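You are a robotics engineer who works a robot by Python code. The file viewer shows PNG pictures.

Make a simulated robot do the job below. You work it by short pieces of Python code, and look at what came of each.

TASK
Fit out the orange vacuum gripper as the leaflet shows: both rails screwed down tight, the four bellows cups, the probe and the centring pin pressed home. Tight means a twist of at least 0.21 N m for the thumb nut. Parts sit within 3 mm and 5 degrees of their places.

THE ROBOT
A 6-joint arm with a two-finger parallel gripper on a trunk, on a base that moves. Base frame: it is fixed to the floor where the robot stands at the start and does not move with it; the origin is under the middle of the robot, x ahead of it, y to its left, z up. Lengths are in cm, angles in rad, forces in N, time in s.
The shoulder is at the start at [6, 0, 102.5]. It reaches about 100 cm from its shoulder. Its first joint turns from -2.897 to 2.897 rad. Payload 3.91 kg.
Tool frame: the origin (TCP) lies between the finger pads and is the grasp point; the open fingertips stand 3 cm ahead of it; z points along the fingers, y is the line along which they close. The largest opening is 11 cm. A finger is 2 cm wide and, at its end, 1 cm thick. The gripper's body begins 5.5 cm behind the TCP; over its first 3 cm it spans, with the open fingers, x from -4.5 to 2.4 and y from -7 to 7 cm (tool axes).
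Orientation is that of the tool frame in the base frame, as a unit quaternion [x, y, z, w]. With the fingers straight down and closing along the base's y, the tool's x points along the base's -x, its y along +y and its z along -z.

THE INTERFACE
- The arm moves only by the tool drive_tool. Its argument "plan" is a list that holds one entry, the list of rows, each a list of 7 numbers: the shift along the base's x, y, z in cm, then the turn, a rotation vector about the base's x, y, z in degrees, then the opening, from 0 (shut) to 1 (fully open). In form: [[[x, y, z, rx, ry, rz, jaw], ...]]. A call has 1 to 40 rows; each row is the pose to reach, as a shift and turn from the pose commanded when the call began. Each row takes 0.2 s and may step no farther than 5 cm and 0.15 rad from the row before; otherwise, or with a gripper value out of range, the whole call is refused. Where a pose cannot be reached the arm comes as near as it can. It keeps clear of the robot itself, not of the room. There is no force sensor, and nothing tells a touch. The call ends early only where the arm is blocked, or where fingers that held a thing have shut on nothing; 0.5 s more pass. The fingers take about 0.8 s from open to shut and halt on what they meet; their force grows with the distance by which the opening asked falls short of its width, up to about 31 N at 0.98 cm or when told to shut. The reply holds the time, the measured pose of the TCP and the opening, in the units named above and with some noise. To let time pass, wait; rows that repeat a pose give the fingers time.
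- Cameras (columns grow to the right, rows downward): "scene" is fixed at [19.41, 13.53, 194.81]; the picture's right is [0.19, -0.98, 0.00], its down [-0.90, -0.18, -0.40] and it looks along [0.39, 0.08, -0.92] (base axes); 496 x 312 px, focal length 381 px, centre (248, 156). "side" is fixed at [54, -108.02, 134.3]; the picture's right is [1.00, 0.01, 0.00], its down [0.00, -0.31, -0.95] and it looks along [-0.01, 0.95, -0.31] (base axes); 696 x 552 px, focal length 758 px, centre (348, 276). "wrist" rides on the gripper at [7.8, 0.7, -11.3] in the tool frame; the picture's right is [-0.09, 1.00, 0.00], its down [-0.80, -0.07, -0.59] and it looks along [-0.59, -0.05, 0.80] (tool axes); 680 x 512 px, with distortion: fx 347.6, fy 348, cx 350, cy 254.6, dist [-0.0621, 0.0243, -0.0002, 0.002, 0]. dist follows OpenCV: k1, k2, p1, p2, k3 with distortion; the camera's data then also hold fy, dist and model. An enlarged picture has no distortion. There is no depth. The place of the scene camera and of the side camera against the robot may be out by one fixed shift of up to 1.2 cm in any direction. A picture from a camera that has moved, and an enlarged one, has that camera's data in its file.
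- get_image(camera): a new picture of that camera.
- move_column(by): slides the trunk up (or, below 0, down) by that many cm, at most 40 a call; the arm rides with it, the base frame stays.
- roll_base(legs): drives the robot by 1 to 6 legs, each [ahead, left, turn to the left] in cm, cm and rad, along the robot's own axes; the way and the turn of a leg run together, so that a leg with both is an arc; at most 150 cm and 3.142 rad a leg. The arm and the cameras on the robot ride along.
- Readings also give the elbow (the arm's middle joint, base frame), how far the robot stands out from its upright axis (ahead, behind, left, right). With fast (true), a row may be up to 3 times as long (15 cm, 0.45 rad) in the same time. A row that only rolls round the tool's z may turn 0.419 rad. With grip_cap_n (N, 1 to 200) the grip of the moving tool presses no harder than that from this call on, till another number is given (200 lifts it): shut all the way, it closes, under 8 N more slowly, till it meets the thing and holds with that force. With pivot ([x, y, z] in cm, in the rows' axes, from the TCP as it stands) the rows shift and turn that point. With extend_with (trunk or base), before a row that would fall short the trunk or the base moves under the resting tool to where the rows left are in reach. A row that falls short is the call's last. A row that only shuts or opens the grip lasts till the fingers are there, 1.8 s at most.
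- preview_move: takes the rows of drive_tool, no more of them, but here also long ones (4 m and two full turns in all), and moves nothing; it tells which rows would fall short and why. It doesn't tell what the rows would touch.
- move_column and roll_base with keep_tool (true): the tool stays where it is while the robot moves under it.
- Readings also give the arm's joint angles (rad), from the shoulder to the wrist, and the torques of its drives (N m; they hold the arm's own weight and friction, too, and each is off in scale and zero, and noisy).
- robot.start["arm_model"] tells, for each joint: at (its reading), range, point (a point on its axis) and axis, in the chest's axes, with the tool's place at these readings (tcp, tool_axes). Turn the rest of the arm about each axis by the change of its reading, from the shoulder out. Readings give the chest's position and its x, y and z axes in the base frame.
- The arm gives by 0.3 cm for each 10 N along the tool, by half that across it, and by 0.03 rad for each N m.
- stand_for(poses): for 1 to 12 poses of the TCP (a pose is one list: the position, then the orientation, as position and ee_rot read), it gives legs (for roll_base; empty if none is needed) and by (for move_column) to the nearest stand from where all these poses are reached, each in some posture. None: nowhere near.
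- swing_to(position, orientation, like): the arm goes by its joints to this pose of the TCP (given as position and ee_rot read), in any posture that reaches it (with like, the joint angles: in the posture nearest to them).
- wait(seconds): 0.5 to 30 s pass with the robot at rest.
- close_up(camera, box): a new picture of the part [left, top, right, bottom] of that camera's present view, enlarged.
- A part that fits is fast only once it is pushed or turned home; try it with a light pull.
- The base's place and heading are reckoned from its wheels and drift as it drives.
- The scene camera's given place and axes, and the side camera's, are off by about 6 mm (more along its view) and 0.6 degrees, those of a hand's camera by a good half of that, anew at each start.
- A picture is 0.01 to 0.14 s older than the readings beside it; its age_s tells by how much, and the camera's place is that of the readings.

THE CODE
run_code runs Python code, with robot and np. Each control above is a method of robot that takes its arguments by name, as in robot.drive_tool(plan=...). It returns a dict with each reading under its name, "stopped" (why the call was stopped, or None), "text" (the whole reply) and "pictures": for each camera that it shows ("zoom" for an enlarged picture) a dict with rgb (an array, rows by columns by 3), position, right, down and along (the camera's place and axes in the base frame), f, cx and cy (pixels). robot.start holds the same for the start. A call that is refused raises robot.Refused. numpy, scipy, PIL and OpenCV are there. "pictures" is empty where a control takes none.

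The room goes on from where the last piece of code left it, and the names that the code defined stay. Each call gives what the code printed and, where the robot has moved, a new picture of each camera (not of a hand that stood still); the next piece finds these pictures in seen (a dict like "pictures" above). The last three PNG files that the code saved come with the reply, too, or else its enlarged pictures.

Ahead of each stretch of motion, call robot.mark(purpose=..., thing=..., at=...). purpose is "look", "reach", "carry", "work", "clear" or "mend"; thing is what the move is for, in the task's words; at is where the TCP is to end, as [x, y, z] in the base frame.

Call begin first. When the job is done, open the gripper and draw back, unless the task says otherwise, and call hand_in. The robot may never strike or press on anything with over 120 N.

Request:
begin()

```text
The code runs in /workdir/runs/start0.
time_s: 0.0
position: [11.57, 32.43, 119.65]
ee_rot: [0.0, 1.0, 0.001, 0.0]
opening: 11.03
joint angles: [-1.599, 0.03, 0.0, 1.555, 0.0, 1.559, 1.599]
joint torques: [0.35, -7.15, 0.07, -9.66, -0.88, 0.0, -0.07]
elbow: [6.44, -3.75, 145.8]
trunk travel left (down, up): [-44.0, 10.0]
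robot x, y, heading: [-0.04, -0.15, 0.001]
stands out: [28.0, 28.0, 39.4, 28.0]
chest position: [-0.08, -0.03, 102.47]
chest axes: [[1.0, 0.0, 0.0004], [0.0, 1.0, -0.0006], [-0.0004, 0.0006, 1.0]]
at 0 s; pictures: scene, wrist, side
```

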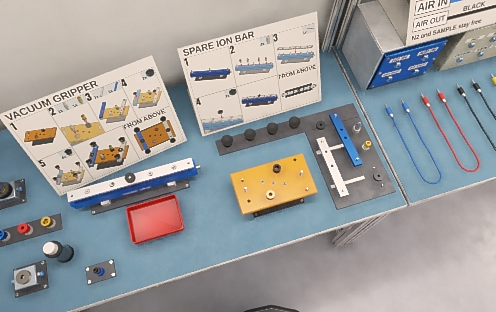

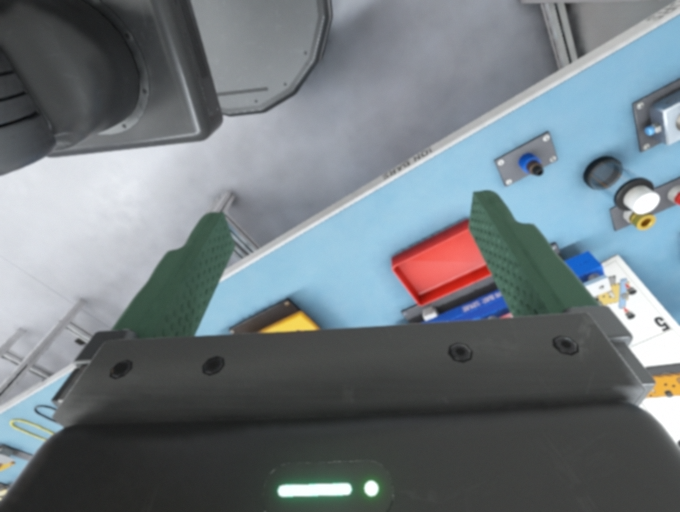

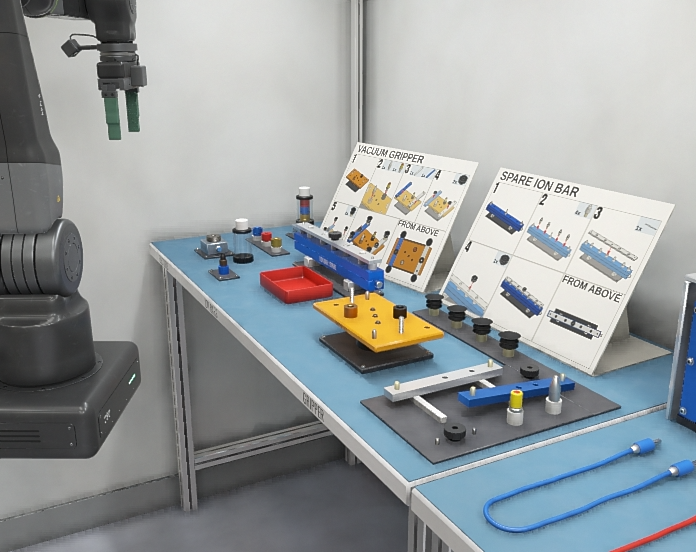

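```python
from PIL import Image
import cv2
def save(p,name):
    Image.fromarray(p['rgb']).save(name)
def cu(cam,box,name):
    r=robot.close_up(camera=cam,box=box)
    p=r['pictures']['zoom']
    save(p,name)
    return p
print(robot.start.keys())
print(robot.start['arm_model'])
a=cu('scene',[0,50,190,200],'a.png')
b=cu('side',[320,135,485,300],'b.png')
c=cu('scene',[210,95,400,220],'c.png')
print(a['rgb'].shape,{k:v for k,v in a.items() if k!='rgb'})
```

```text
dict_keys(['stopped', 'text', 'time_s', 'position', 'ee_rot', 'opening', 'joint angles', 'joint torques', 'elbow', 'trunk travel left (down, up)', 'robot x, y, heading', 'stands out', 'chest position', 'chest axes', 'pictures', 'arm_model'])
{'at': [-1.59785, 0.02915, 0.0, 1.55456, 0.0, 1.55788, 1.59785], 'range': [[-2.86234, 2.86234], [-1.46608, 2.05949], [0.0, 0.0], [0.03491, 2.6529], [-2.86234, 2.86234], [-2.00713, 2.00713], [-3.00197, 3.00197]], 'point': [[6.04, -0.05, -17.99], [6.04, -0.06, 0.01], [6.04, 0.3, 12.9], [6.17, -3.84, 43.13], [5.85, 7.61, 37.99], [11.7, 32.26, 37.69], [11.69, 32.26, 30.69]], 'axis': [[-0.0004, 0.0006, -1.0], [-0.9996, -0.0271, 0.0004], [0.0, 0.0, 0.0], [-0.9996, -0.0271, 0.0004], [-0.0271, 0.9996, -0.0123], [-0.9996, -0.0271, 0.0003], [-0.0004, 0.0006, -1.0]], 'slides': [False, False, False, False, False, False, False], 'tcp': [11.69, 32.27, 17.19], 'tool_axes': [[-1.0, 0.0, 0.0004], [0.0, 1.0, 0.0006], [-0.0004, 0.0006, -1.0]]}
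(312, 496, 3) {'position': array([ 19.41,  13.53, 194.81]), 'right': array([ 0.1919, -0.9814,  0.    ]), 'down': array([-0.9004, -0.1761, -0.3978]), 'along': array([ 0.3904,  0.0763, -0.9175]), 'f': 792.9, 'cx': 515.8, 'cy': 220.5, 'age_s': 0.072}
at 0 s; pictures: a.png, b.png, c.png
```

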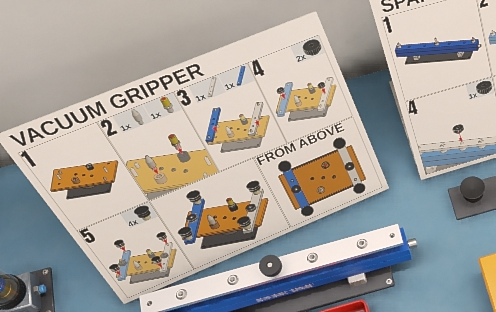

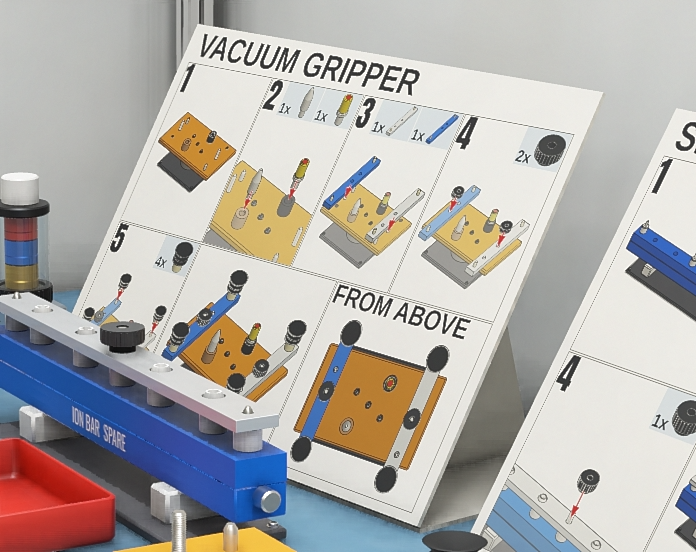

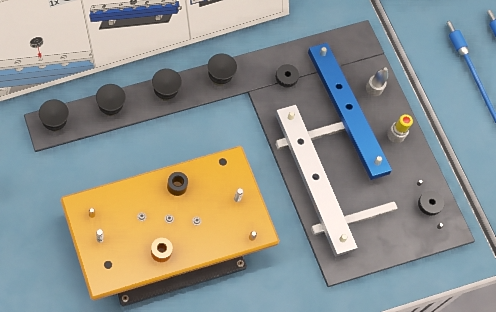

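```python
a=cu('side',[362,152,432,222],'a.png')
b=cu('side',[380,210,450,285],'b.png')
c=cu('side',[400,160,470,230],'c.png')
```

```text
at 0 s; pictures: a.png, b.png, c.png
```

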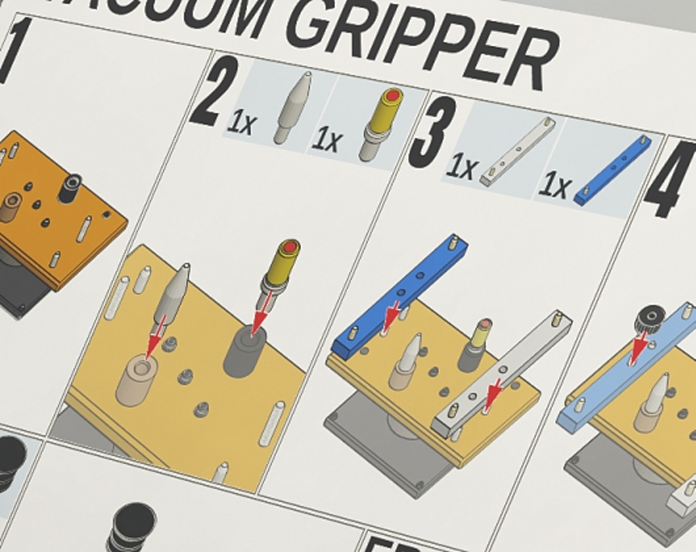

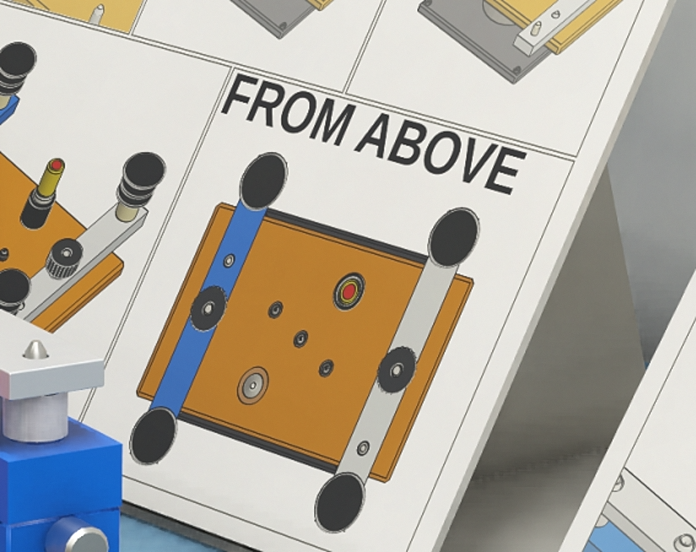

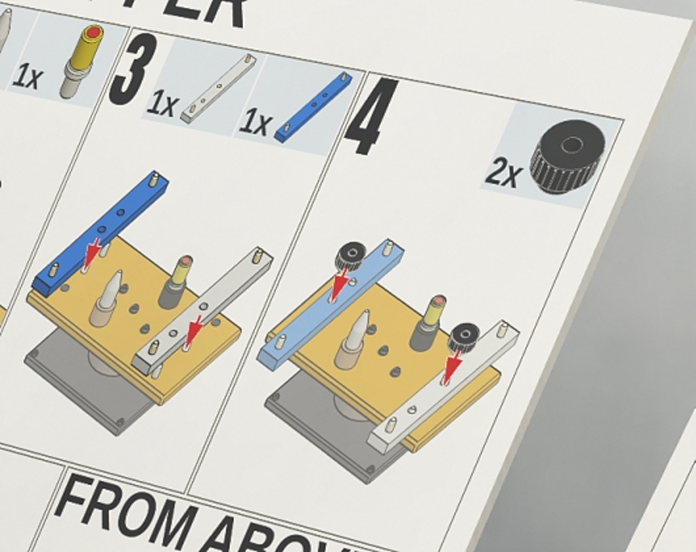

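```python
a=cu('scene',[45,85,135,142],'a.png')
b=cu('scene',[85,115,175,172],'b.png')
c=cu('scene',[85,62,175,119],'c.png')
for n in 'abc':
    im=Image.open(n+'.png'); im.resize((im.width*2,im.height*2),Image.LANCZOS).save(n+'.png')
```

```text
at 0 s; pictures: a.png, b.png, c.png
```

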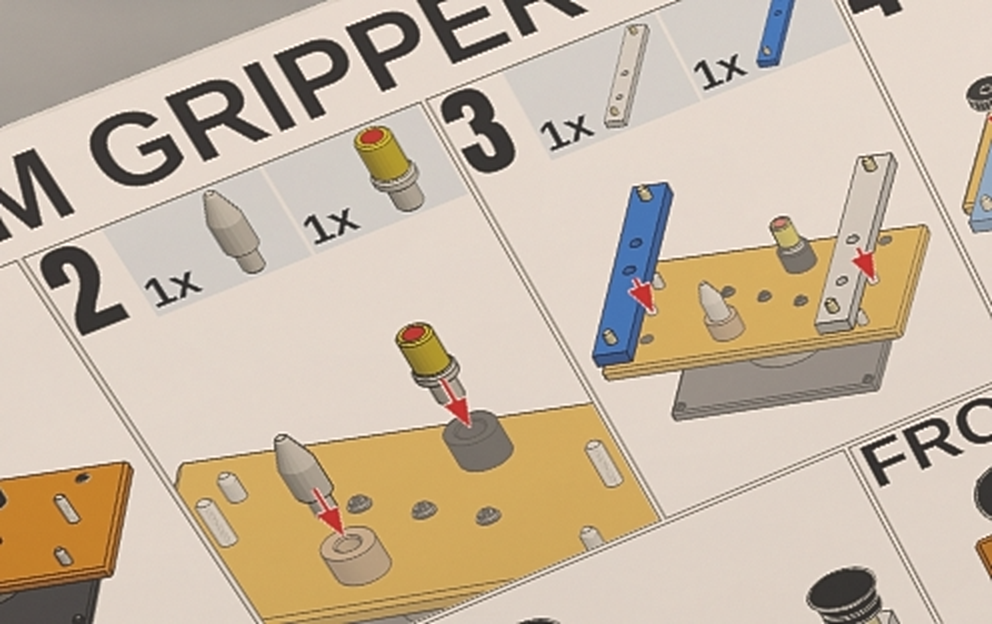

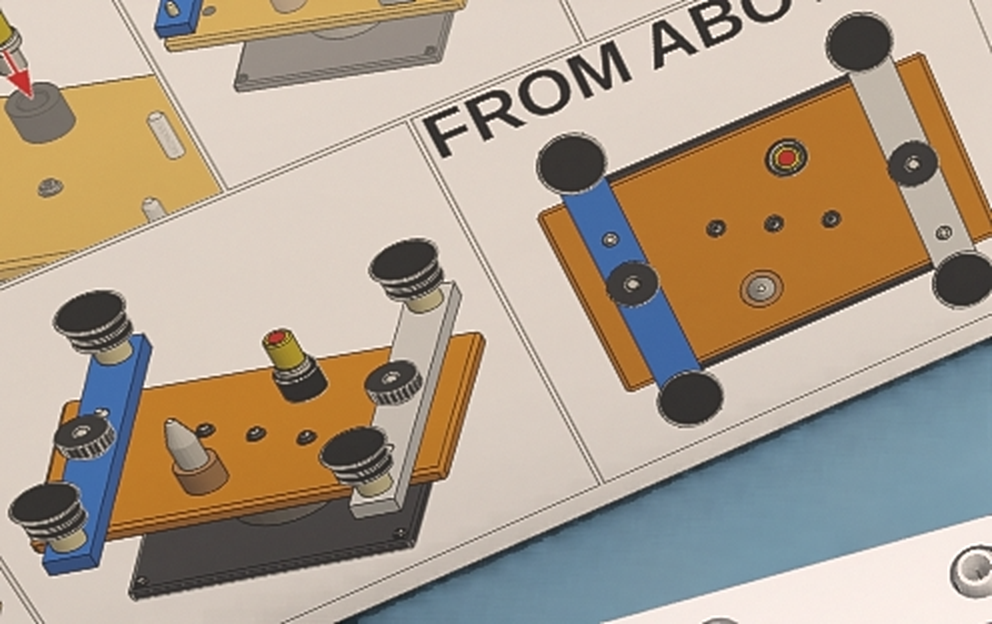

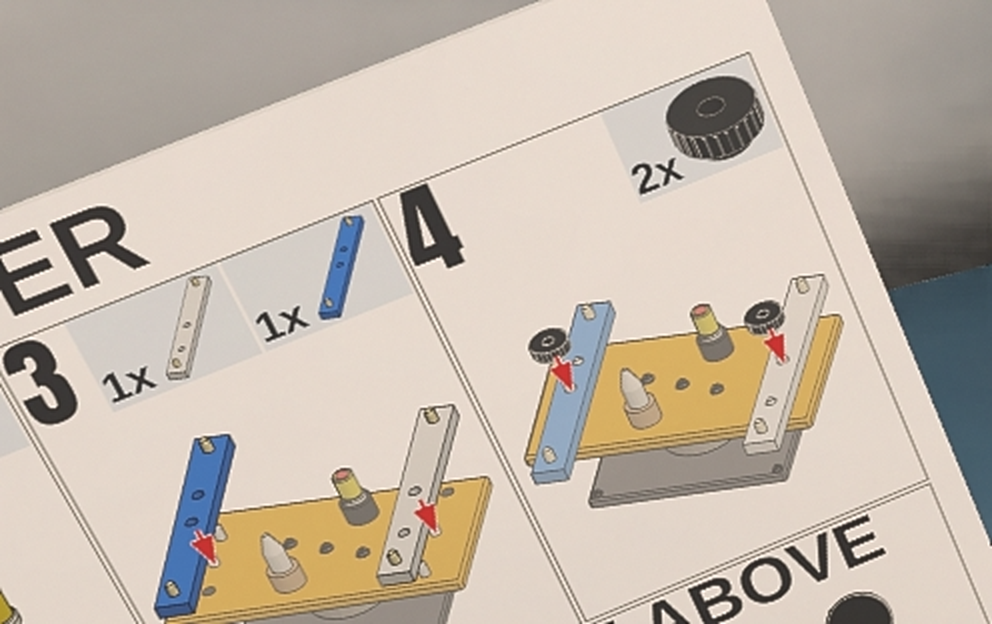

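```python
a=cu('side',[305,270,450,385],'a.png')
b=cu('side',[370,340,515,455],'b.png')
c=cu('side',[450,330,595,445],'c.png')
```

```text
at 0 s; pictures: a.png, b.png, c.png
```

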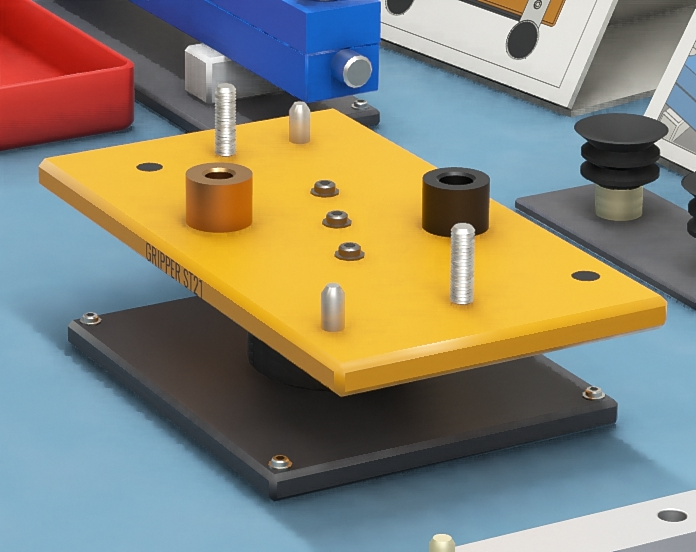

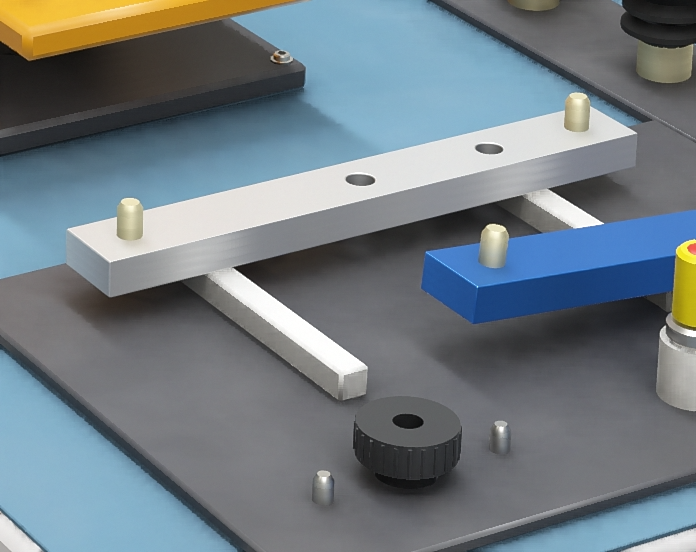

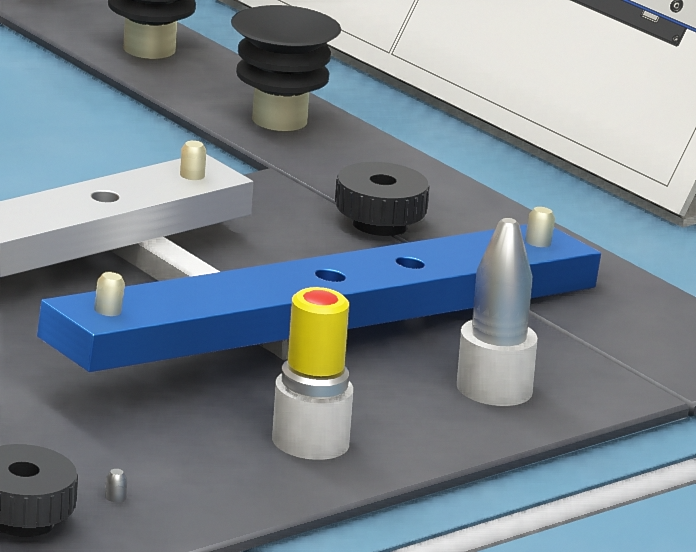

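```python
Z={}
def cu2(cam,box,name,key,s=2):
    r=robot.close_up(camera=cam,box=box)
    p=dict(r['pictures']['zoom'])
    if s!=1:
        im=Image.fromarray(p['rgb']); im=im.resize((im.width*s,im.height*s),Image.LANCZOS)
        p['rgb']=np.array(im); p['f']=p['f']*s; p['cx']=p['cx']*s; p['cy']=p['cy']*s
    save(p,name); Z[key]=p
    return p
Z['sd_plate']=a; Z['sd_w']=b; Z['sd_b']=c
cu2('scene',[226,146,326,214],'a.png','sc_plate')
cu2('scene',[305,105,395,162],'b.png','sc_b')
cu2('scene',[305,150,395,207],'c.png','sc_w')
for k in Z: print(k,{kk:v for kk,v in Z[k].items() if kk!='rgb'},Z[k]['rgb'].shape)
```

```text
sd_plate {'position': array([  54.  , -108.02,  134.3 ]), 'right': array([1.    , 0.0067, 0.    ]), 'down': array([ 0.002 , -0.3068, -0.9518]), 'along': array([-0.0064,  0.9517, -0.3069]), 'f': 3639.9, 'cx': 206.4, 'cy': 28.8, 'age_s': 0.083} (552, 696, 3)
sd_w {'position': array([  54.  , -108.02,  134.3 ]), 'right': array([1.    , 0.0067, 0.    ]), 'down': array([ 0.002 , -0.3068, -0.9518]), 'along': array([-0.0064,  0.9517, -0.3069]), 'f': 3639.9, 'cx': -105.6, 'cy': -307.2, 'age_s': 0.083} (552, 696, 3)
sd_b {'position': array([  54.  , -108.02,  134.3 ]), 'right': array([1.    , 0.0067, 0.    ]), 'down': array([ 0.002 , -0.3068, -0.9518]), 'along': array([-0.0064,  0.9517, -0.3069]), 'f': 3639.9, 'cx': -489.6, 'cy': -259.2, 'age_s': 0.083} (552, 696, 3)
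sc_plate {'position': array([ 19.41,  13.53, 194.81]), 'right': array([ 0.1919, -0.9814,  0.    ]), 'down': array([-0.9004, -0.1761, -0.3978]), 'along': array([ 0.3904,  0.0763, -0.9175]), 'f': 3498.0, 'cx': 239.0, 'cy': 91.8, 'age_s': 0.072} (624, 992, 3)
sc_b {'position': array([ 19.41,  13.53, 194.81]), 'right': array([ 0.1919, -0.9814,  0.    ]), 'down': array([-0.9004, -0.1761, -0.3978]), 'along': array([ 0.3904,  0.0763, -0.9175]), 'f': 4173.0, 'cx': -620.6, 'cy': 558.4, 'age_s': 0.072} (624, 992, 3)
sc_w {'position': array([ 19.41,  13.53, 194.81]), 'right': array([ 0.1919, -0.9814,  0.    ]), 'down': array([-0.9004, -0.1761, -0.3978]), 'along': array([ 0.3904,  0.0763, -0.9175]), 'f': 4173.0, 'cx': -620.6, 'cy': 65.6, 'age_s': 0.072} (624, 992, 3)
at 0 s; pictures: a.png, b.png, c.png
```

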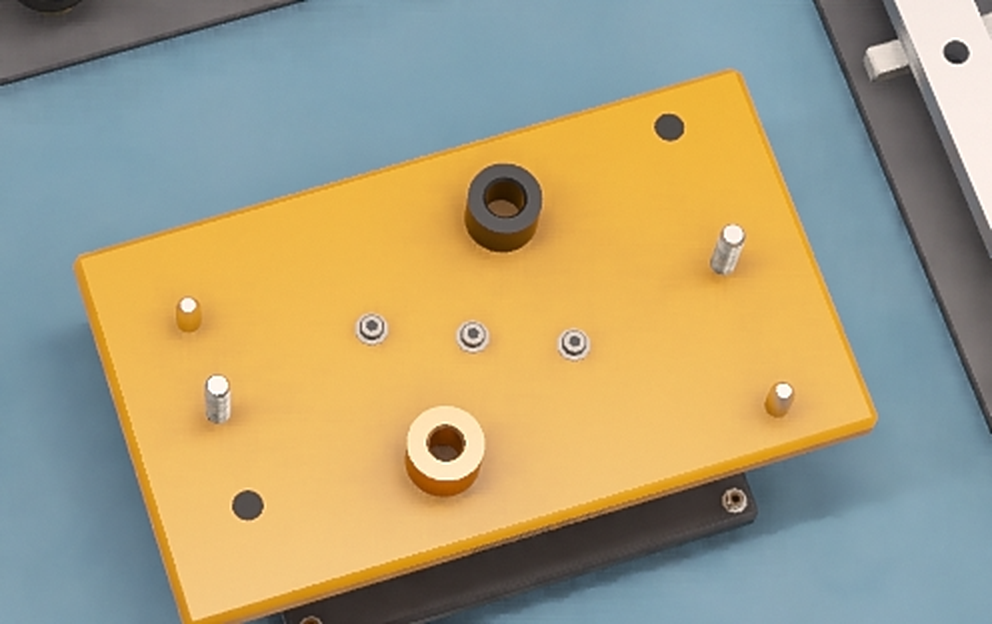

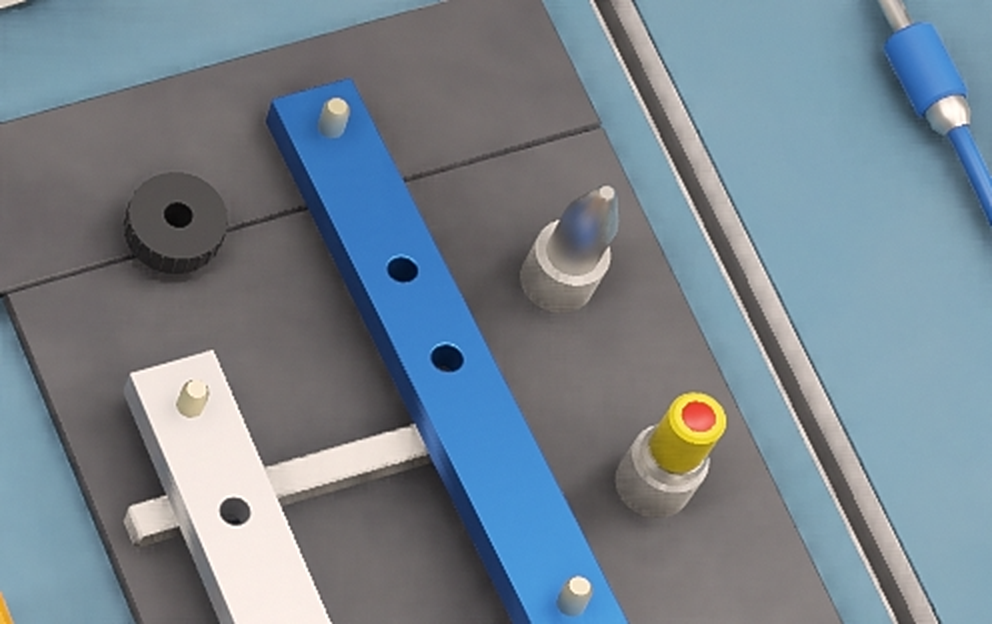

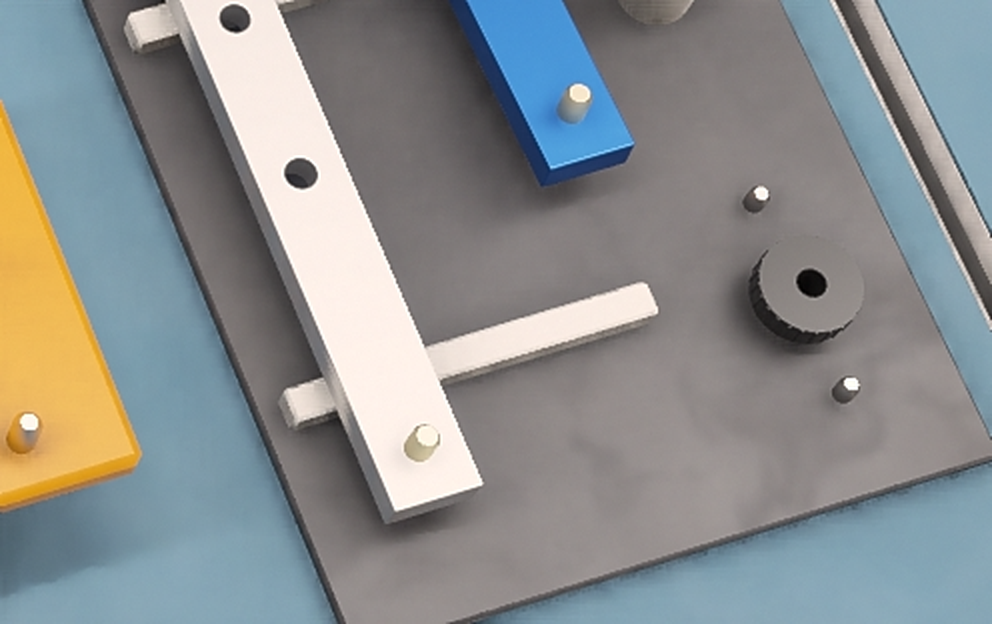

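```python
np.set_printoptions(precision=3,suppress=True,linewidth=150)
def ray(p,u,v):
    x=(u-p['cx'])/p['f']; y=(v-p['cy'])/p.get('fy',p['f'])
    if p.get('dist') is not None and np.any(p['dist']):
        q=cv2.undistortPoints(np.array([[[x,y]]],float),np.eye(3),np.array(p['dist'],float))[0,0]; x,y=q
    d=np.array(p['along'])+x*np.array(p['right'])+y*np.array(p['down'])
    return np.array(p['position'],float),d/np.linalg.norm(d)
def tri(*rs):
    A=np.zeros((3,3));b=np.zeros(3)
    for o,d in rs:
        M=np.eye(3)-np.outer(d,d);A+=M;b+=M@o
    X=np.linalg.solve(A,b)
    return X,[round(float(np.linalg.norm(np.cross(X-o,d))),3) for o,d in rs]
def onz(p,u,v,z):
    o,d=ray(p,u,v); return o+d*(z-o[2])/d[2]
def proj(p,X):
    X=np.asarray(X,float)-np.array(p['position']); z=X@np.array(p['along']); x=X@np.array(p['right'])/z; y=X@np.array(p['down'])/z
    if p.get('dist') is not None and np.any(p['dist']):
        k1,k2,p1,p2,k3=p['dist']; r2=x*x+y*y; k=1+k1*r2+k2*r2**2+k3*r2**3
        x,y=x*k+2*p1*x*y+p2*(r2+2*x*x), y*k+p1*(r2+2*y*y)+2*p2*x*y
    return np.stack([p['cx']+p['f']*x,p['cy']+p.get('fy',p['f'])*y],-1)
obs={
'studL_top':[('sc_plate',217.5,385),('sd_plate',225.5,86)],
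'dowelL_top':[('sc_plate',188,305),('sd_plate',299.5,103)],
'studR_top':[('sc_plate',733,234),('sd_plate',462.5,226)],
'dowelR_top':[('sc_plate',784,391),('sd_plate',332.5,285)],
'bushBr':[('sc_plate',446,442.5),('sd_plate',219.5,174)],
'bushBk':[('sc_plate',505,197.5),('sd_plate',456,179)],
'dotL':[('sc_plate',247.5,505),('sd_plate',149.5,167)],
'dotR':[('sc_plate',669,127),('sd_plate',585.5,275.5)],
'wC':[('sc_w',301,173),('sd_w',360,179)],
'wD':[('sc_w',235,18),('sd_w',488.5,148.5)],
'wPnear':[('sc_w',426,436),('sd_w',130,201)],
'wPfar':[('sc_b',196,391),('sd_w',577.5,96)],
'bC':[('sc_b',447,357.5),('sd_b',330,275)],
'bD':[('sc_b',402.5,268.5),('sd_b',409.5,262.5)],
'bPnear':[('sc_b',579,587),('sd_b',111,275)],
'bPfar':[('sc_b',337,108),('sd_b',541.5,210)],
'nutA':[('sc_w',811,283),('sd_w',407.5,421)],
'nutB':[('sc_b',178,214.5),('sd_b',382.5,180)],
'probe':[('sc_b',698,416),('sd_b',320.5,297)],
'pin':[('sc_b',607,192),('sd_b',508,221)],
'park1':[('sc_w',761,193),('sd_w',501,423)],
'park2':[('sc_w',851,384),('sd_w',323,473)],
}
P0={}
for k,v in obs.items():
    X,e=tri(*[ray(Z[n],u,w) for n,u,w in v]); P0[k]=X; print(k,X,e)
cu2('scene',[215,108,310,160],'a.png','sc_cups')
cu2('side',[415,280,535,375],'b.png','sd_cups',1)
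```

```text
studL_top [53.844 20.946 90.463] [0.003, 0.003]
dowelL_top [56.672 22.478 89.277] [0.022, 0.022]
studR_top [61.832  5.784 90.712] [0.042, 0.042]
dowelR_top [57.397  3.387 89.525] [0.003, 0.003]
bushBr [53.636 13.594 89.653] [0.013, 0.013]
bushBk [62.077 13.113 89.688] [0.054, 0.054]
dotL [51.003 19.427 87.781] [0.021, 0.021]
dotR [66.271  8.182 88.001] [0.067, 0.067]
wC [67.989 -3.685 84.646] [0.055, 0.055]
wD [72.415 -1.304 84.617] [0.094, 0.094]
wPnear [60.458 -7.694 85.773] [0.009, 0.009]
wPfar [75.481  0.379 85.701] [0.083, 0.083]
bC [78.504 -6.861 84.613] [0.118, 0.118]
bD [81.327 -5.342 84.317] [0.146, 0.146]
bPnear [ 71.061 -10.832  86.512] [0.054, 0.054]
bPfar [86.037 -2.779 84.915] [0.149, 0.149]
nutA [ 67.624 -18.242  84.218] [0.032, 0.032]
nutB [82.01   1.39  84.018] [0.157, 0.157]
probe [ 76.645 -13.577  87.21 ] [0.099, 0.099]
pin [ 82.823 -10.267  88.081] [0.159, 0.159]
park1 [ 70.461 -16.902  83.421] [0.041, 0.041]
park2 [ 65.142 -19.746  83.445] [0.015, 0.015]
at 0 s; pictures: a.png, b.png
```

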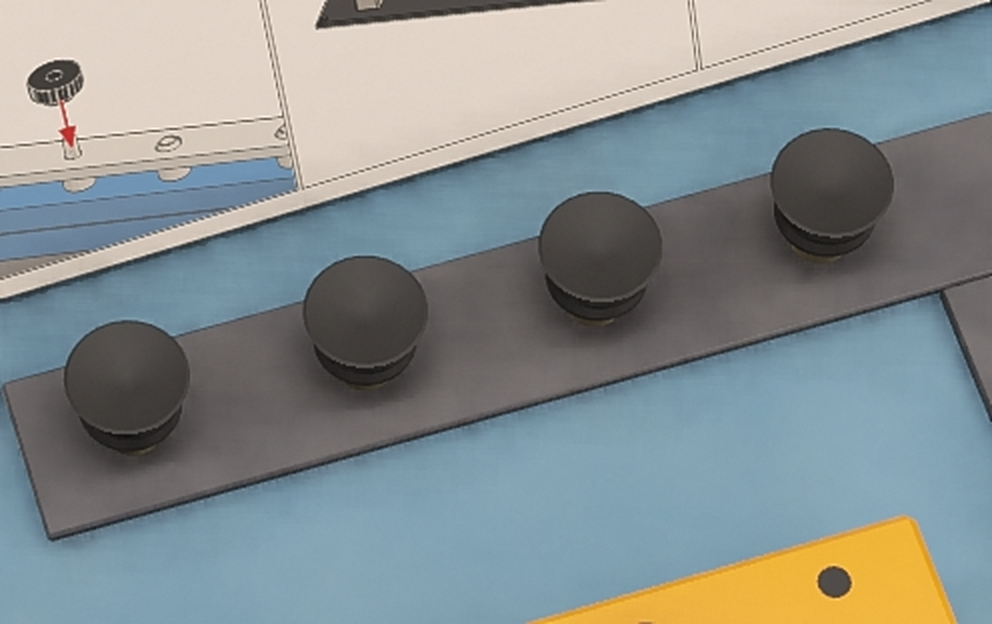

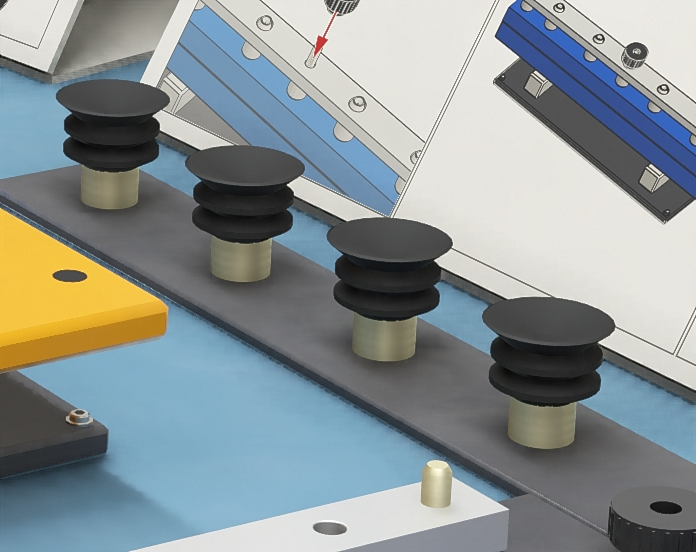

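```python
for i,(s,d) in enumerate([((127,377),(113,97)),((365.5,311.5),(245,165)),((600.5,246.5),(390,239)),((832,182),(549,321))]):
    X,e=tri(ray(Z['sc_cups'],*s),ray(Z['sd_cups'],*d)); P0['cup%d'%i]=X; print(i,X,e)
cu2('side',[50,25,200,145],'a.png','sd_hand',1)
for i in range(6):
    r=robot.get_image(camera='wrist')
    print(r['time_s'],r['position'],r['ee_rot'],r['opening'],r['joint torques'],r['joint angles'])
print({k:v for k,v in r['pictures']['wrist'].items() if k!='rgb'})
print(r['text'])
sc=robot.start['pictures']['scene']; sd=robot.start['pictures']['side']
for uv in [(75,310),(240,257),(405,205)]:
    X=onz(sc,*uv,82.2); print('edge',X, X[:2]@[np.cos(np.radians(28.2)),np.sin(np.radians(28.2))])
for s,d in [((178,48),(500,168)),((317,11),(674,204)),((322,101),(593,376)),((203,136),(440,297))]:
    print('leaflet',tri(ray(sc,*s),ray(sd,*d)))
```

```text
0 [69.85  30.148 85.639] [0.098, 0.098]
1 [73.371 23.441 85.728] [0.111, 0.111]
2 [76.9   16.75  85.827] [0.121, 0.121]
3 [80.428 10.078 85.91 ] [0.145, 0.145]
Traceback (most recent call last):
  File "code7", line 7, in <module>
    print(r['time_s'],r['position'],r['ee_rot'],r['opening'],r['joint torques'],r['joint angles'])
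          ~^^^^^^^^^^
KeyError: 'time_s'
at 0 s; pictures: a.png
```

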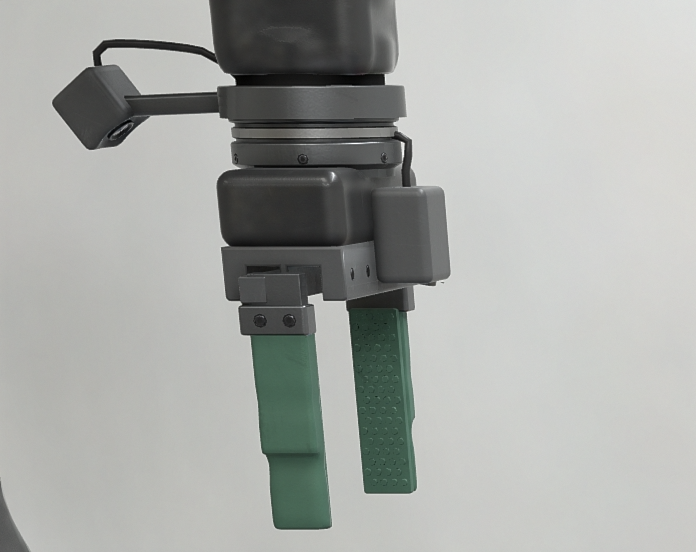

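```python
print(r.keys()); print(r['text'])
print({k:v for k,v in r['pictures']['wrist'].items() if k!='rgb'})
sc=robot.start['pictures']['scene']; sd=robot.start['pictures']['side']
for uv in [(75,310),(240,257),(405,205)]:
    X=onz(sc,*uv,82.2); print('edge',X, X[:2]@[np.cos(np.radians(28.2)),np.sin(np.radians(28.2))])
for s,d in [((178,48),(500,168)),((317,11),(674,204)),((322,101),(593,376)),((203,136),(440,297))]:
    print('leaflet',tri(ray(sc,*s),ray(sd,*d)))
p=np.array(robot.start['position'])
for dx in(-1,1):
  for dy in (-6.5,-5.5,5.5):
    print(dx,dy,proj(Z['sd_hand'],p+[dx,dy,-3]))
cu2('side',[0,200,350,480],'a.png','tmp',1)
cu2('wrist',[140,130,560,446],'b.png','w0',1)
print({k:v for k,v in Z['w0'].items() if k!='rgb'})
```

```text
dict_keys(['stopped', 'text', 'taken', 'pictures'])
taken
{'position': array([  3.65,  33.  , 131.01]), 'right': array([ 0.088,  0.996, -0.002]), 'down': array([ 0.801, -0.07 ,  0.594]), 'along': array([ 0.592, -0.054, -0.804]), 'f': 347.6, 'cx': 350.0, 'cy': 254.6, 'fy': 348.0, 'dist': array([-0.062,  0.024, -0.   ,  0.002,  0.   ]), 'model': 'radial', 'age_s': 0.043}
edge [13.098 60.586 82.2  ] 40.17282507237739
edge [35.682 19.061 82.2  ] 40.45396044222292
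edge [ 60.53  -27.222  82.2  ] 40.48124806905512
leaflet (array([ 84.486,  46.46 , 108.068]), [0.558, 0.558])
leaflet (array([105.035,   9.751, 108.692]), [0.468, 0.468])
leaflet (array([92.23 ,  1.922, 82.302]), [0.095, 0.095])
leaflet (array([71.69 , 38.815, 82.368]), [0.217, 0.217])
-1 -6.5 [259.762 515.934]
-1 -5.5 [267.841 512.487]
-1 5.5 [349.69  477.562]
1 -6.5 [312.045 515.977]
1 -5.5 [319.754 512.529]
1 5.5 [397.851 477.599]
{'position': array([  3.65,  33.  , 131.01]), 'right': array([ 0.088,  0.996, -0.002]), 'down': array([ 0.801, -0.07 ,  0.594]), 'along': array([ 0.592, -0.054, -0.804]), 'f': 544.7, 'cx': 341.7, 'cy': 201.6, 'age_s': 0.043}
at 0 s; pictures: a.png, b.png
```

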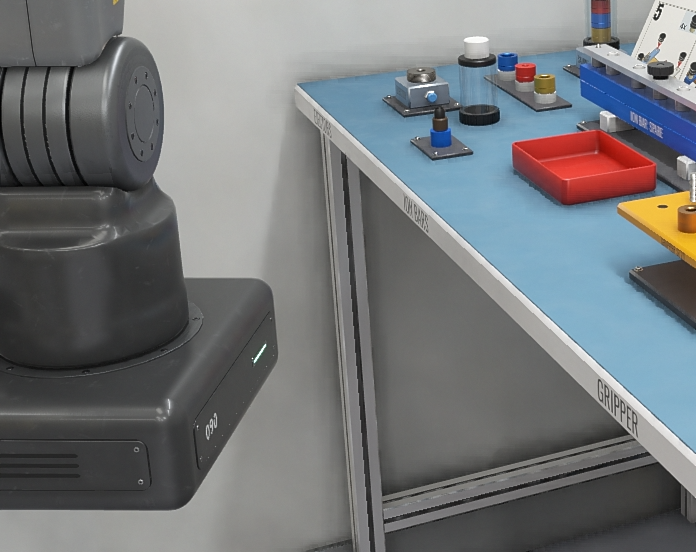

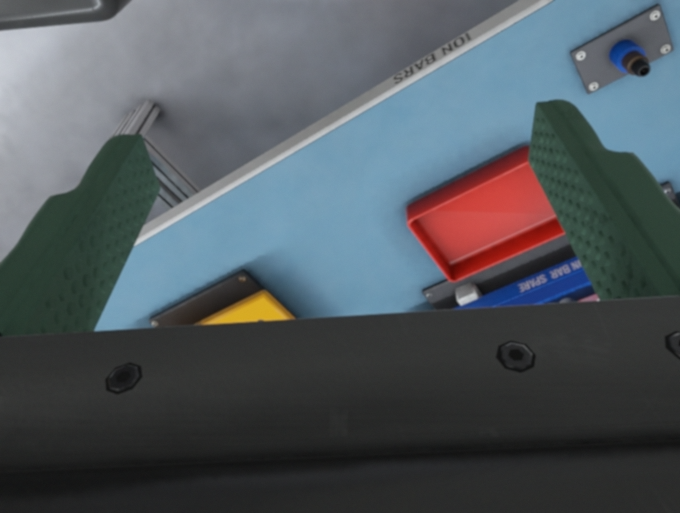

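```python
import time
for i in range(5):
    t=time.time(); p=robot.get_image(camera='wrist')['pictures']['wrist']
    print(p['position'],[round(float(x),4) for x in p['along']],[round(float(x),4) for x in p['right']],p['age_s'],round(time.time()-t,2))
print(robot.start['pictures']['wrist']['position'])
from scipy.spatial.transform import Rotation as Rot
R0=Rot.from_quat([0,1,0,0])
def Ry(psi): return Rot.from_euler('z',psi,degrees=True)*R0
poses=[list(P0[k]+[-.6,0,2])+list(Ry(28).as_quat()) for k in ['pin','probe','bC','nutA','nutB','cup0','cup3','bushBr','studL_top']]
print(robot.stand_for(poses=[[float(x) for x in p] for p in poses])['text'])
```

```text
[  3.65  33.   131.01] [0.5919, -0.0537, -0.8043] [0.088, 0.9961, -0.0018] 0.043 0.9
[  3.65  33.   131.01] [0.5919, -0.0537, -0.8043] [0.088, 0.9961, -0.0018] 0.043 0.32
[  3.65  33.   131.01] [0.5919, -0.0537, -0.8043] [0.088, 0.9961, -0.0018] 0.043 0.43
[  3.65  33.   131.01] [0.5919, -0.0537, -0.8043] [0.088, 0.9961, -0.0018] 0.043 0.39
[  3.65  33.   131.01] [0.5919, -0.0537, -0.8043] [0.088, 0.9961, -0.0018] 0.043 0.35
[  3.65  33.   131.01]
legs: [[15.0, 0.0, 0.0]]
by: 0.0
at 0 s; pictures: scene, wrist, side
```

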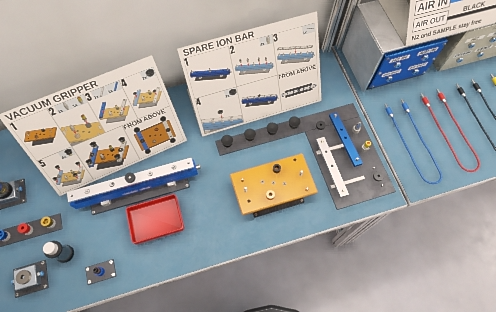

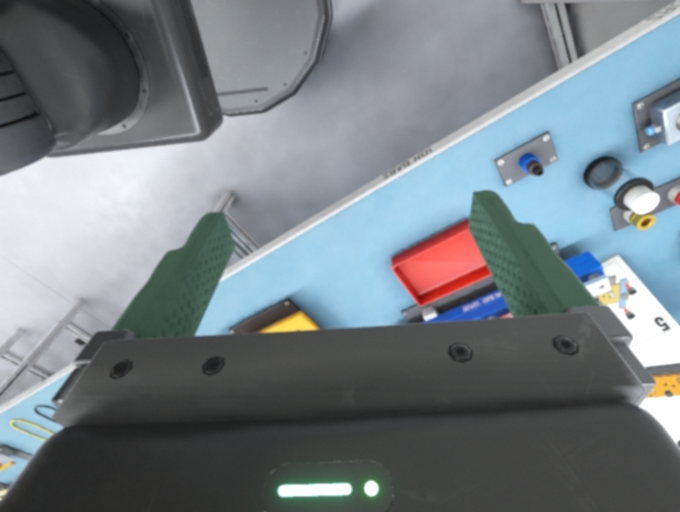

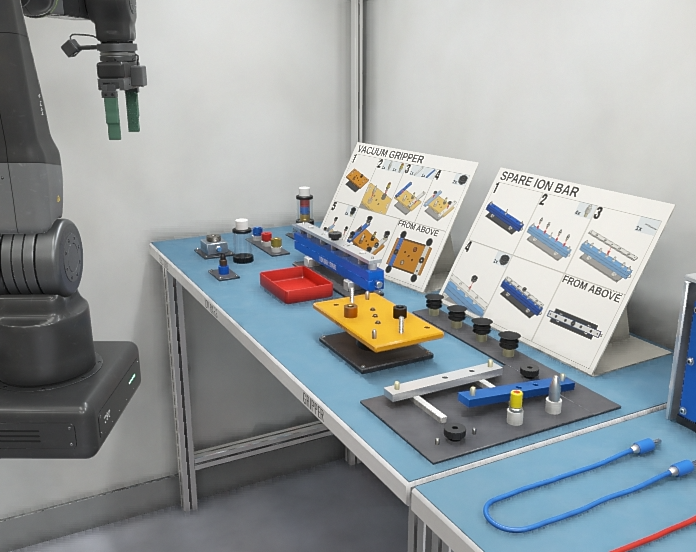

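```python
REF={}
for key,cam,box in [('sdP','side',[318,275,434,367]),('sdPin','side',[480,350,596,442]),('sdN','side',[400,370,516,462]),('sdC','side',[415,280,531,372])]:
    REF[key]=dict(robot.close_up(camera=cam,box=box)['pictures']['zoom'])
robot.mark(purpose='reach',thing='centring pin',at=[82.2,-10.3,97.0])
r=robot.roll_base(legs=[[15,-9,0]])
print(r['text'])
p=robot.get_image(camera='wrist')['pictures']['wrist']; print(p['position'],p['along'],p['right'])
last=r
```

```text
time_s: 1.6
position: [26.53, 23.53, 119.65]
ee_rot: [-0.002, 1.0, -0.001, 0.001]
opening: 11.03
joint angles: [-1.599, 0.03, 0.0, 1.555, 0.0, 1.559, 1.599]
joint torques: [0.57, -6.89, 0.06, -9.91, -1.01, 0.07, -0.02]
elbow: [21.46, -12.6, 145.73]
trunk travel left (down, up): [-44.0, 10.0]
robot x, y, heading: [15.51, -8.52, 0.002]
stands out: [28.0, 28.0, 39.5, 28.0]
chest position: [15.07, -8.74, 102.55]
chest axes: [[1.0, 0.0036, 0.001], [-0.0036, 1.0, -0.001], [-0.001, 0.001, 1.0]]
[ 18.56  24.15 131.03] [ 0.594 -0.05  -0.803] [0.084 0.996 0.   ]
at 2 s; pictures: scene, wrist, side, 031_zoom.png, 032_zoom.png, 033_zoom.png
```

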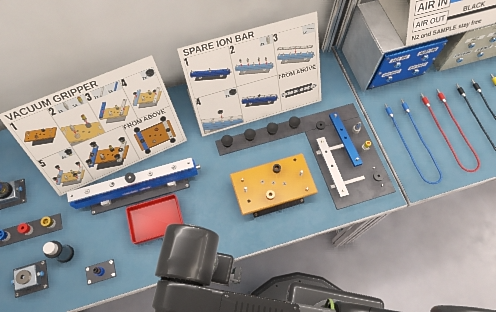

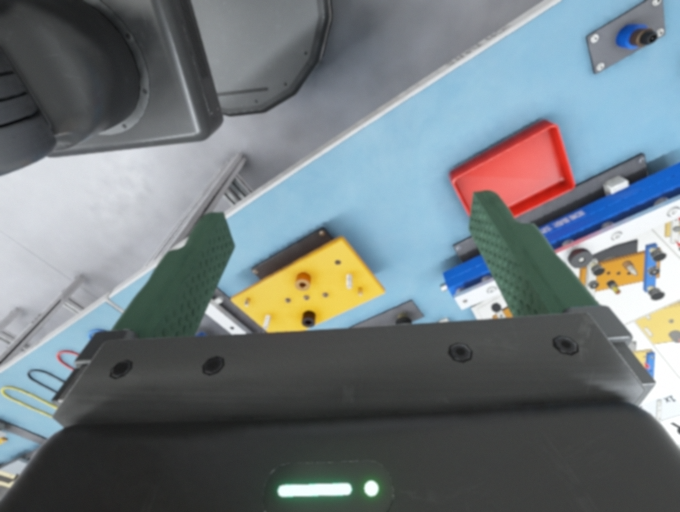

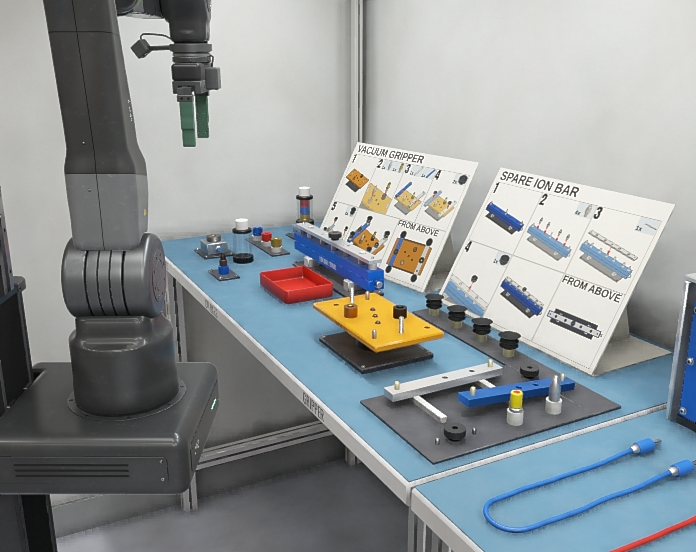

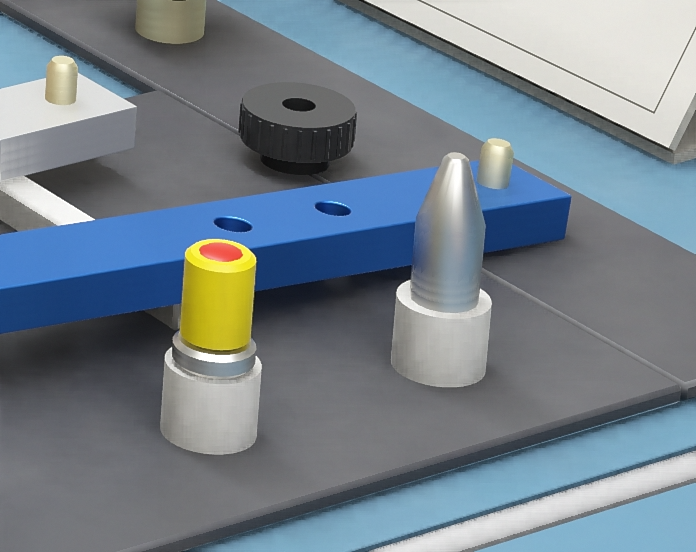

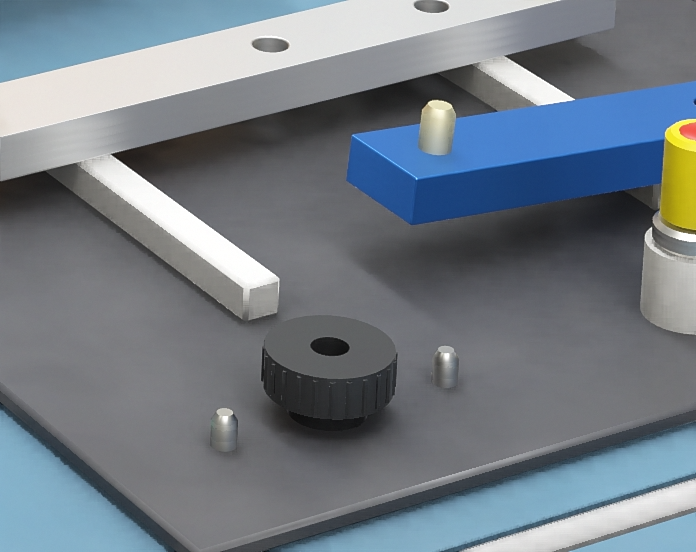

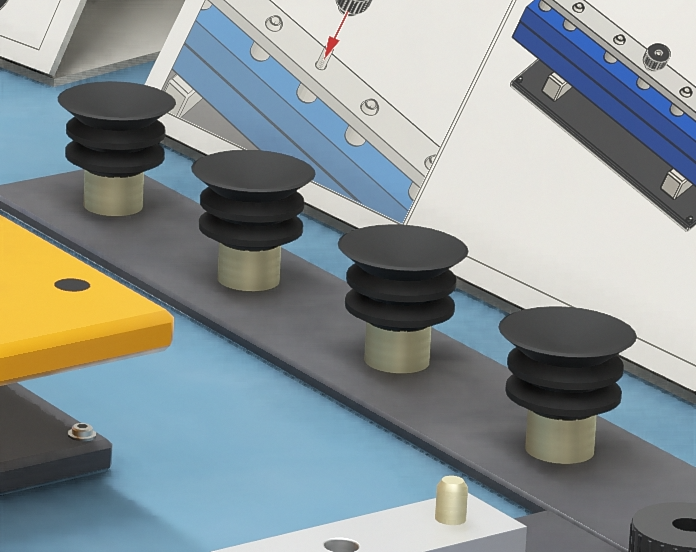

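```python
from scipy.spatial.transform import Slerp
from math import comb
S=dict(p=np.array([26.46,23.5,119.67]),R=Ry(0.15),jaw=1.0)
LOG=[]
def yaw_of(R):
    m=R.as_matrix(); return np.degrees(np.arctan2(-m[0,1],m[1,1]))
def send(poses,quiet=False,**kw):
    global last
    rows=[]
    for p,R,j in poses:
        rv=(R*S['R'].inv()).as_rotvec(degrees=True)
        rows.append([float(x) for x in (*(np.array(p)-S['p']),*rv,j)])
    r=robot.drive_tool(plan=[rows],**kw)
    S['p']=np.array(poses[-1][0],float);S['R']=poses[-1][1];S['jaw']=poses[-1][2]
    last=r
    Rm=Rot.from_quat(r['ee_rot'])
    LOG.append(dict(cp=S['p'].copy(),cR=S['R'],jaw=S['jaw'],r={k:v for k,v in r.items() if k!='pictures'}))
    if not quiet or r['stopped']:
        print('t',r['time_s'],'cmd',S['p'],'err',np.array(r['position'])-S['p'],'rot err deg',(Rm*S['R'].inv()).as_rotvec(degrees=True).round(2),'open',r['opening'],'stopped',r['stopped'])
        print('   q',r['joint angles'],'tau',r['joint torques'],'chest',r['chest position'])
    if r['stopped']: print(r['text'])
    return r
def curve(ctrl,R1=None,jaw=None,vmax=4.0,wmax=7.5,nmin=3,start=None,rspan=(0,1),psi=None):
    """Bezier path from the commanded pose; eased timing. psi=(a,b): yaw from a to b in degrees."""
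    p0,Ra,j0=start if start else (S['p'],S['R'],S['jaw'])
    C=np.array([p0]+list(ctrl),float); m=len(C)-1
    R1=Ra if R1 is None else R1; j1=j0 if jaw is None else jaw
    sl=Slerp([0,1],Rot.concatenate([Ra,R1]))
    tt=np.linspace(0,1,400); B=sum(comb(m,i)*(tt**i*(1-tt)**(m-i))[:,None]*C[i] for i in range(m+1))
    L=np.r_[0,np.cumsum(np.linalg.norm(np.diff(B,axis=0),axis=1))]+tt*1e-6
    def ease(t,a=0.25):
        t=np.clip(t,0,1); v=1/(1-a)
        return np.where(t<a,v*t*t/(2*a),np.where(t>1-a,1-v*(1-t)**2/(2*a),v*(t-a/2)))
    for n in range(nmin,200):
        t=np.arange(n+1)/n; s=ease(t)
        P=np.stack([np.interp(s*L[-1],L,B[:,k]) for k in range(3)],1)
        sr=np.clip(ease((t-rspan[0])/(rspan[1]-rspan[0]),0.15),0,1)
        RR=sl(sr) if psi is None else Rot.concatenate([Ry(psi[0]+(psi[1]-psi[0])*x) for x in sr])
        if np.linalg.norm(np.diff(P,axis=0),axis=1).max()<=vmax and np.degrees((RR[1:]*RR[:-1].inv()).magnitude()).max()<=wmax: break
    return [(P[i],RR[i],float(j0+(j1-j0)*min(1,t[i]*1.5))) for i in range(1,n+1)]
def J(cm): return cm/11.03
def box_at(cam,X,zoom=6):
    p=robot.start['pictures'][cam]; u,v=proj(p,X); H,W=p['rgb'].shape[:2]; w=W/zoom;h=H/zoom
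    l=int(round(np.clip(u-w/2,0,W-w)));t=int(round(np.clip(v-h/2,0,H-h)))
    return [l,t,int(l+round(w)),int(t+round(h))]
def snap(key,cam,box,name,s=1):
    p=cu2(cam,box,name,key,s); p['cp']=S['p'].copy(); p['cR']=S['R']; p['i']=len(LOG)-1; p['cam']=cam; return p
tgt=np.array([82.2,-10.3,95.5])
robot.mark(purpose='reach',thing='centring pin',at=tgt.tolist())
r=send(curve([[55,12,118],tgt+[0,0,14],tgt],Ry(0),J(4.0),vmax=4.8))
print(r['pictures'].keys())
snap('s1','side',box_at('side',[82.8,-10.3,89.5],5),'a.png')
snap('w1','wrist',[0,0,680,512],'b.png')
snap('w1z','wrist',[250,100,450,250],'c.png')
print(Z['w1']['position'],Z['w1']['along'],Z['w1']['right'])
```

```text
t 6.8 cmd [ 82.2 -10.3  95.5] err [ 0.33 -0.15 -0.01] rot err deg [ 0.11 -0.11  0.34] open 4.01 stopped None
   q [-0.075, 0.86, 0.0, 1.096, 0.003, 1.182, 0.072] tau [-0.39, -25.99, 0.26, -8.07, -0.85, 0.05, -0.04] chest [15.26, -8.82, 102.4]
dict_keys([])
[ 74.64 -10.02 106.86] [ 0.593 -0.047 -0.804] [0.082 0.997 0.003]
at 7 s; pictures: scene, wrist, side, a.png, b.png, c.png
```

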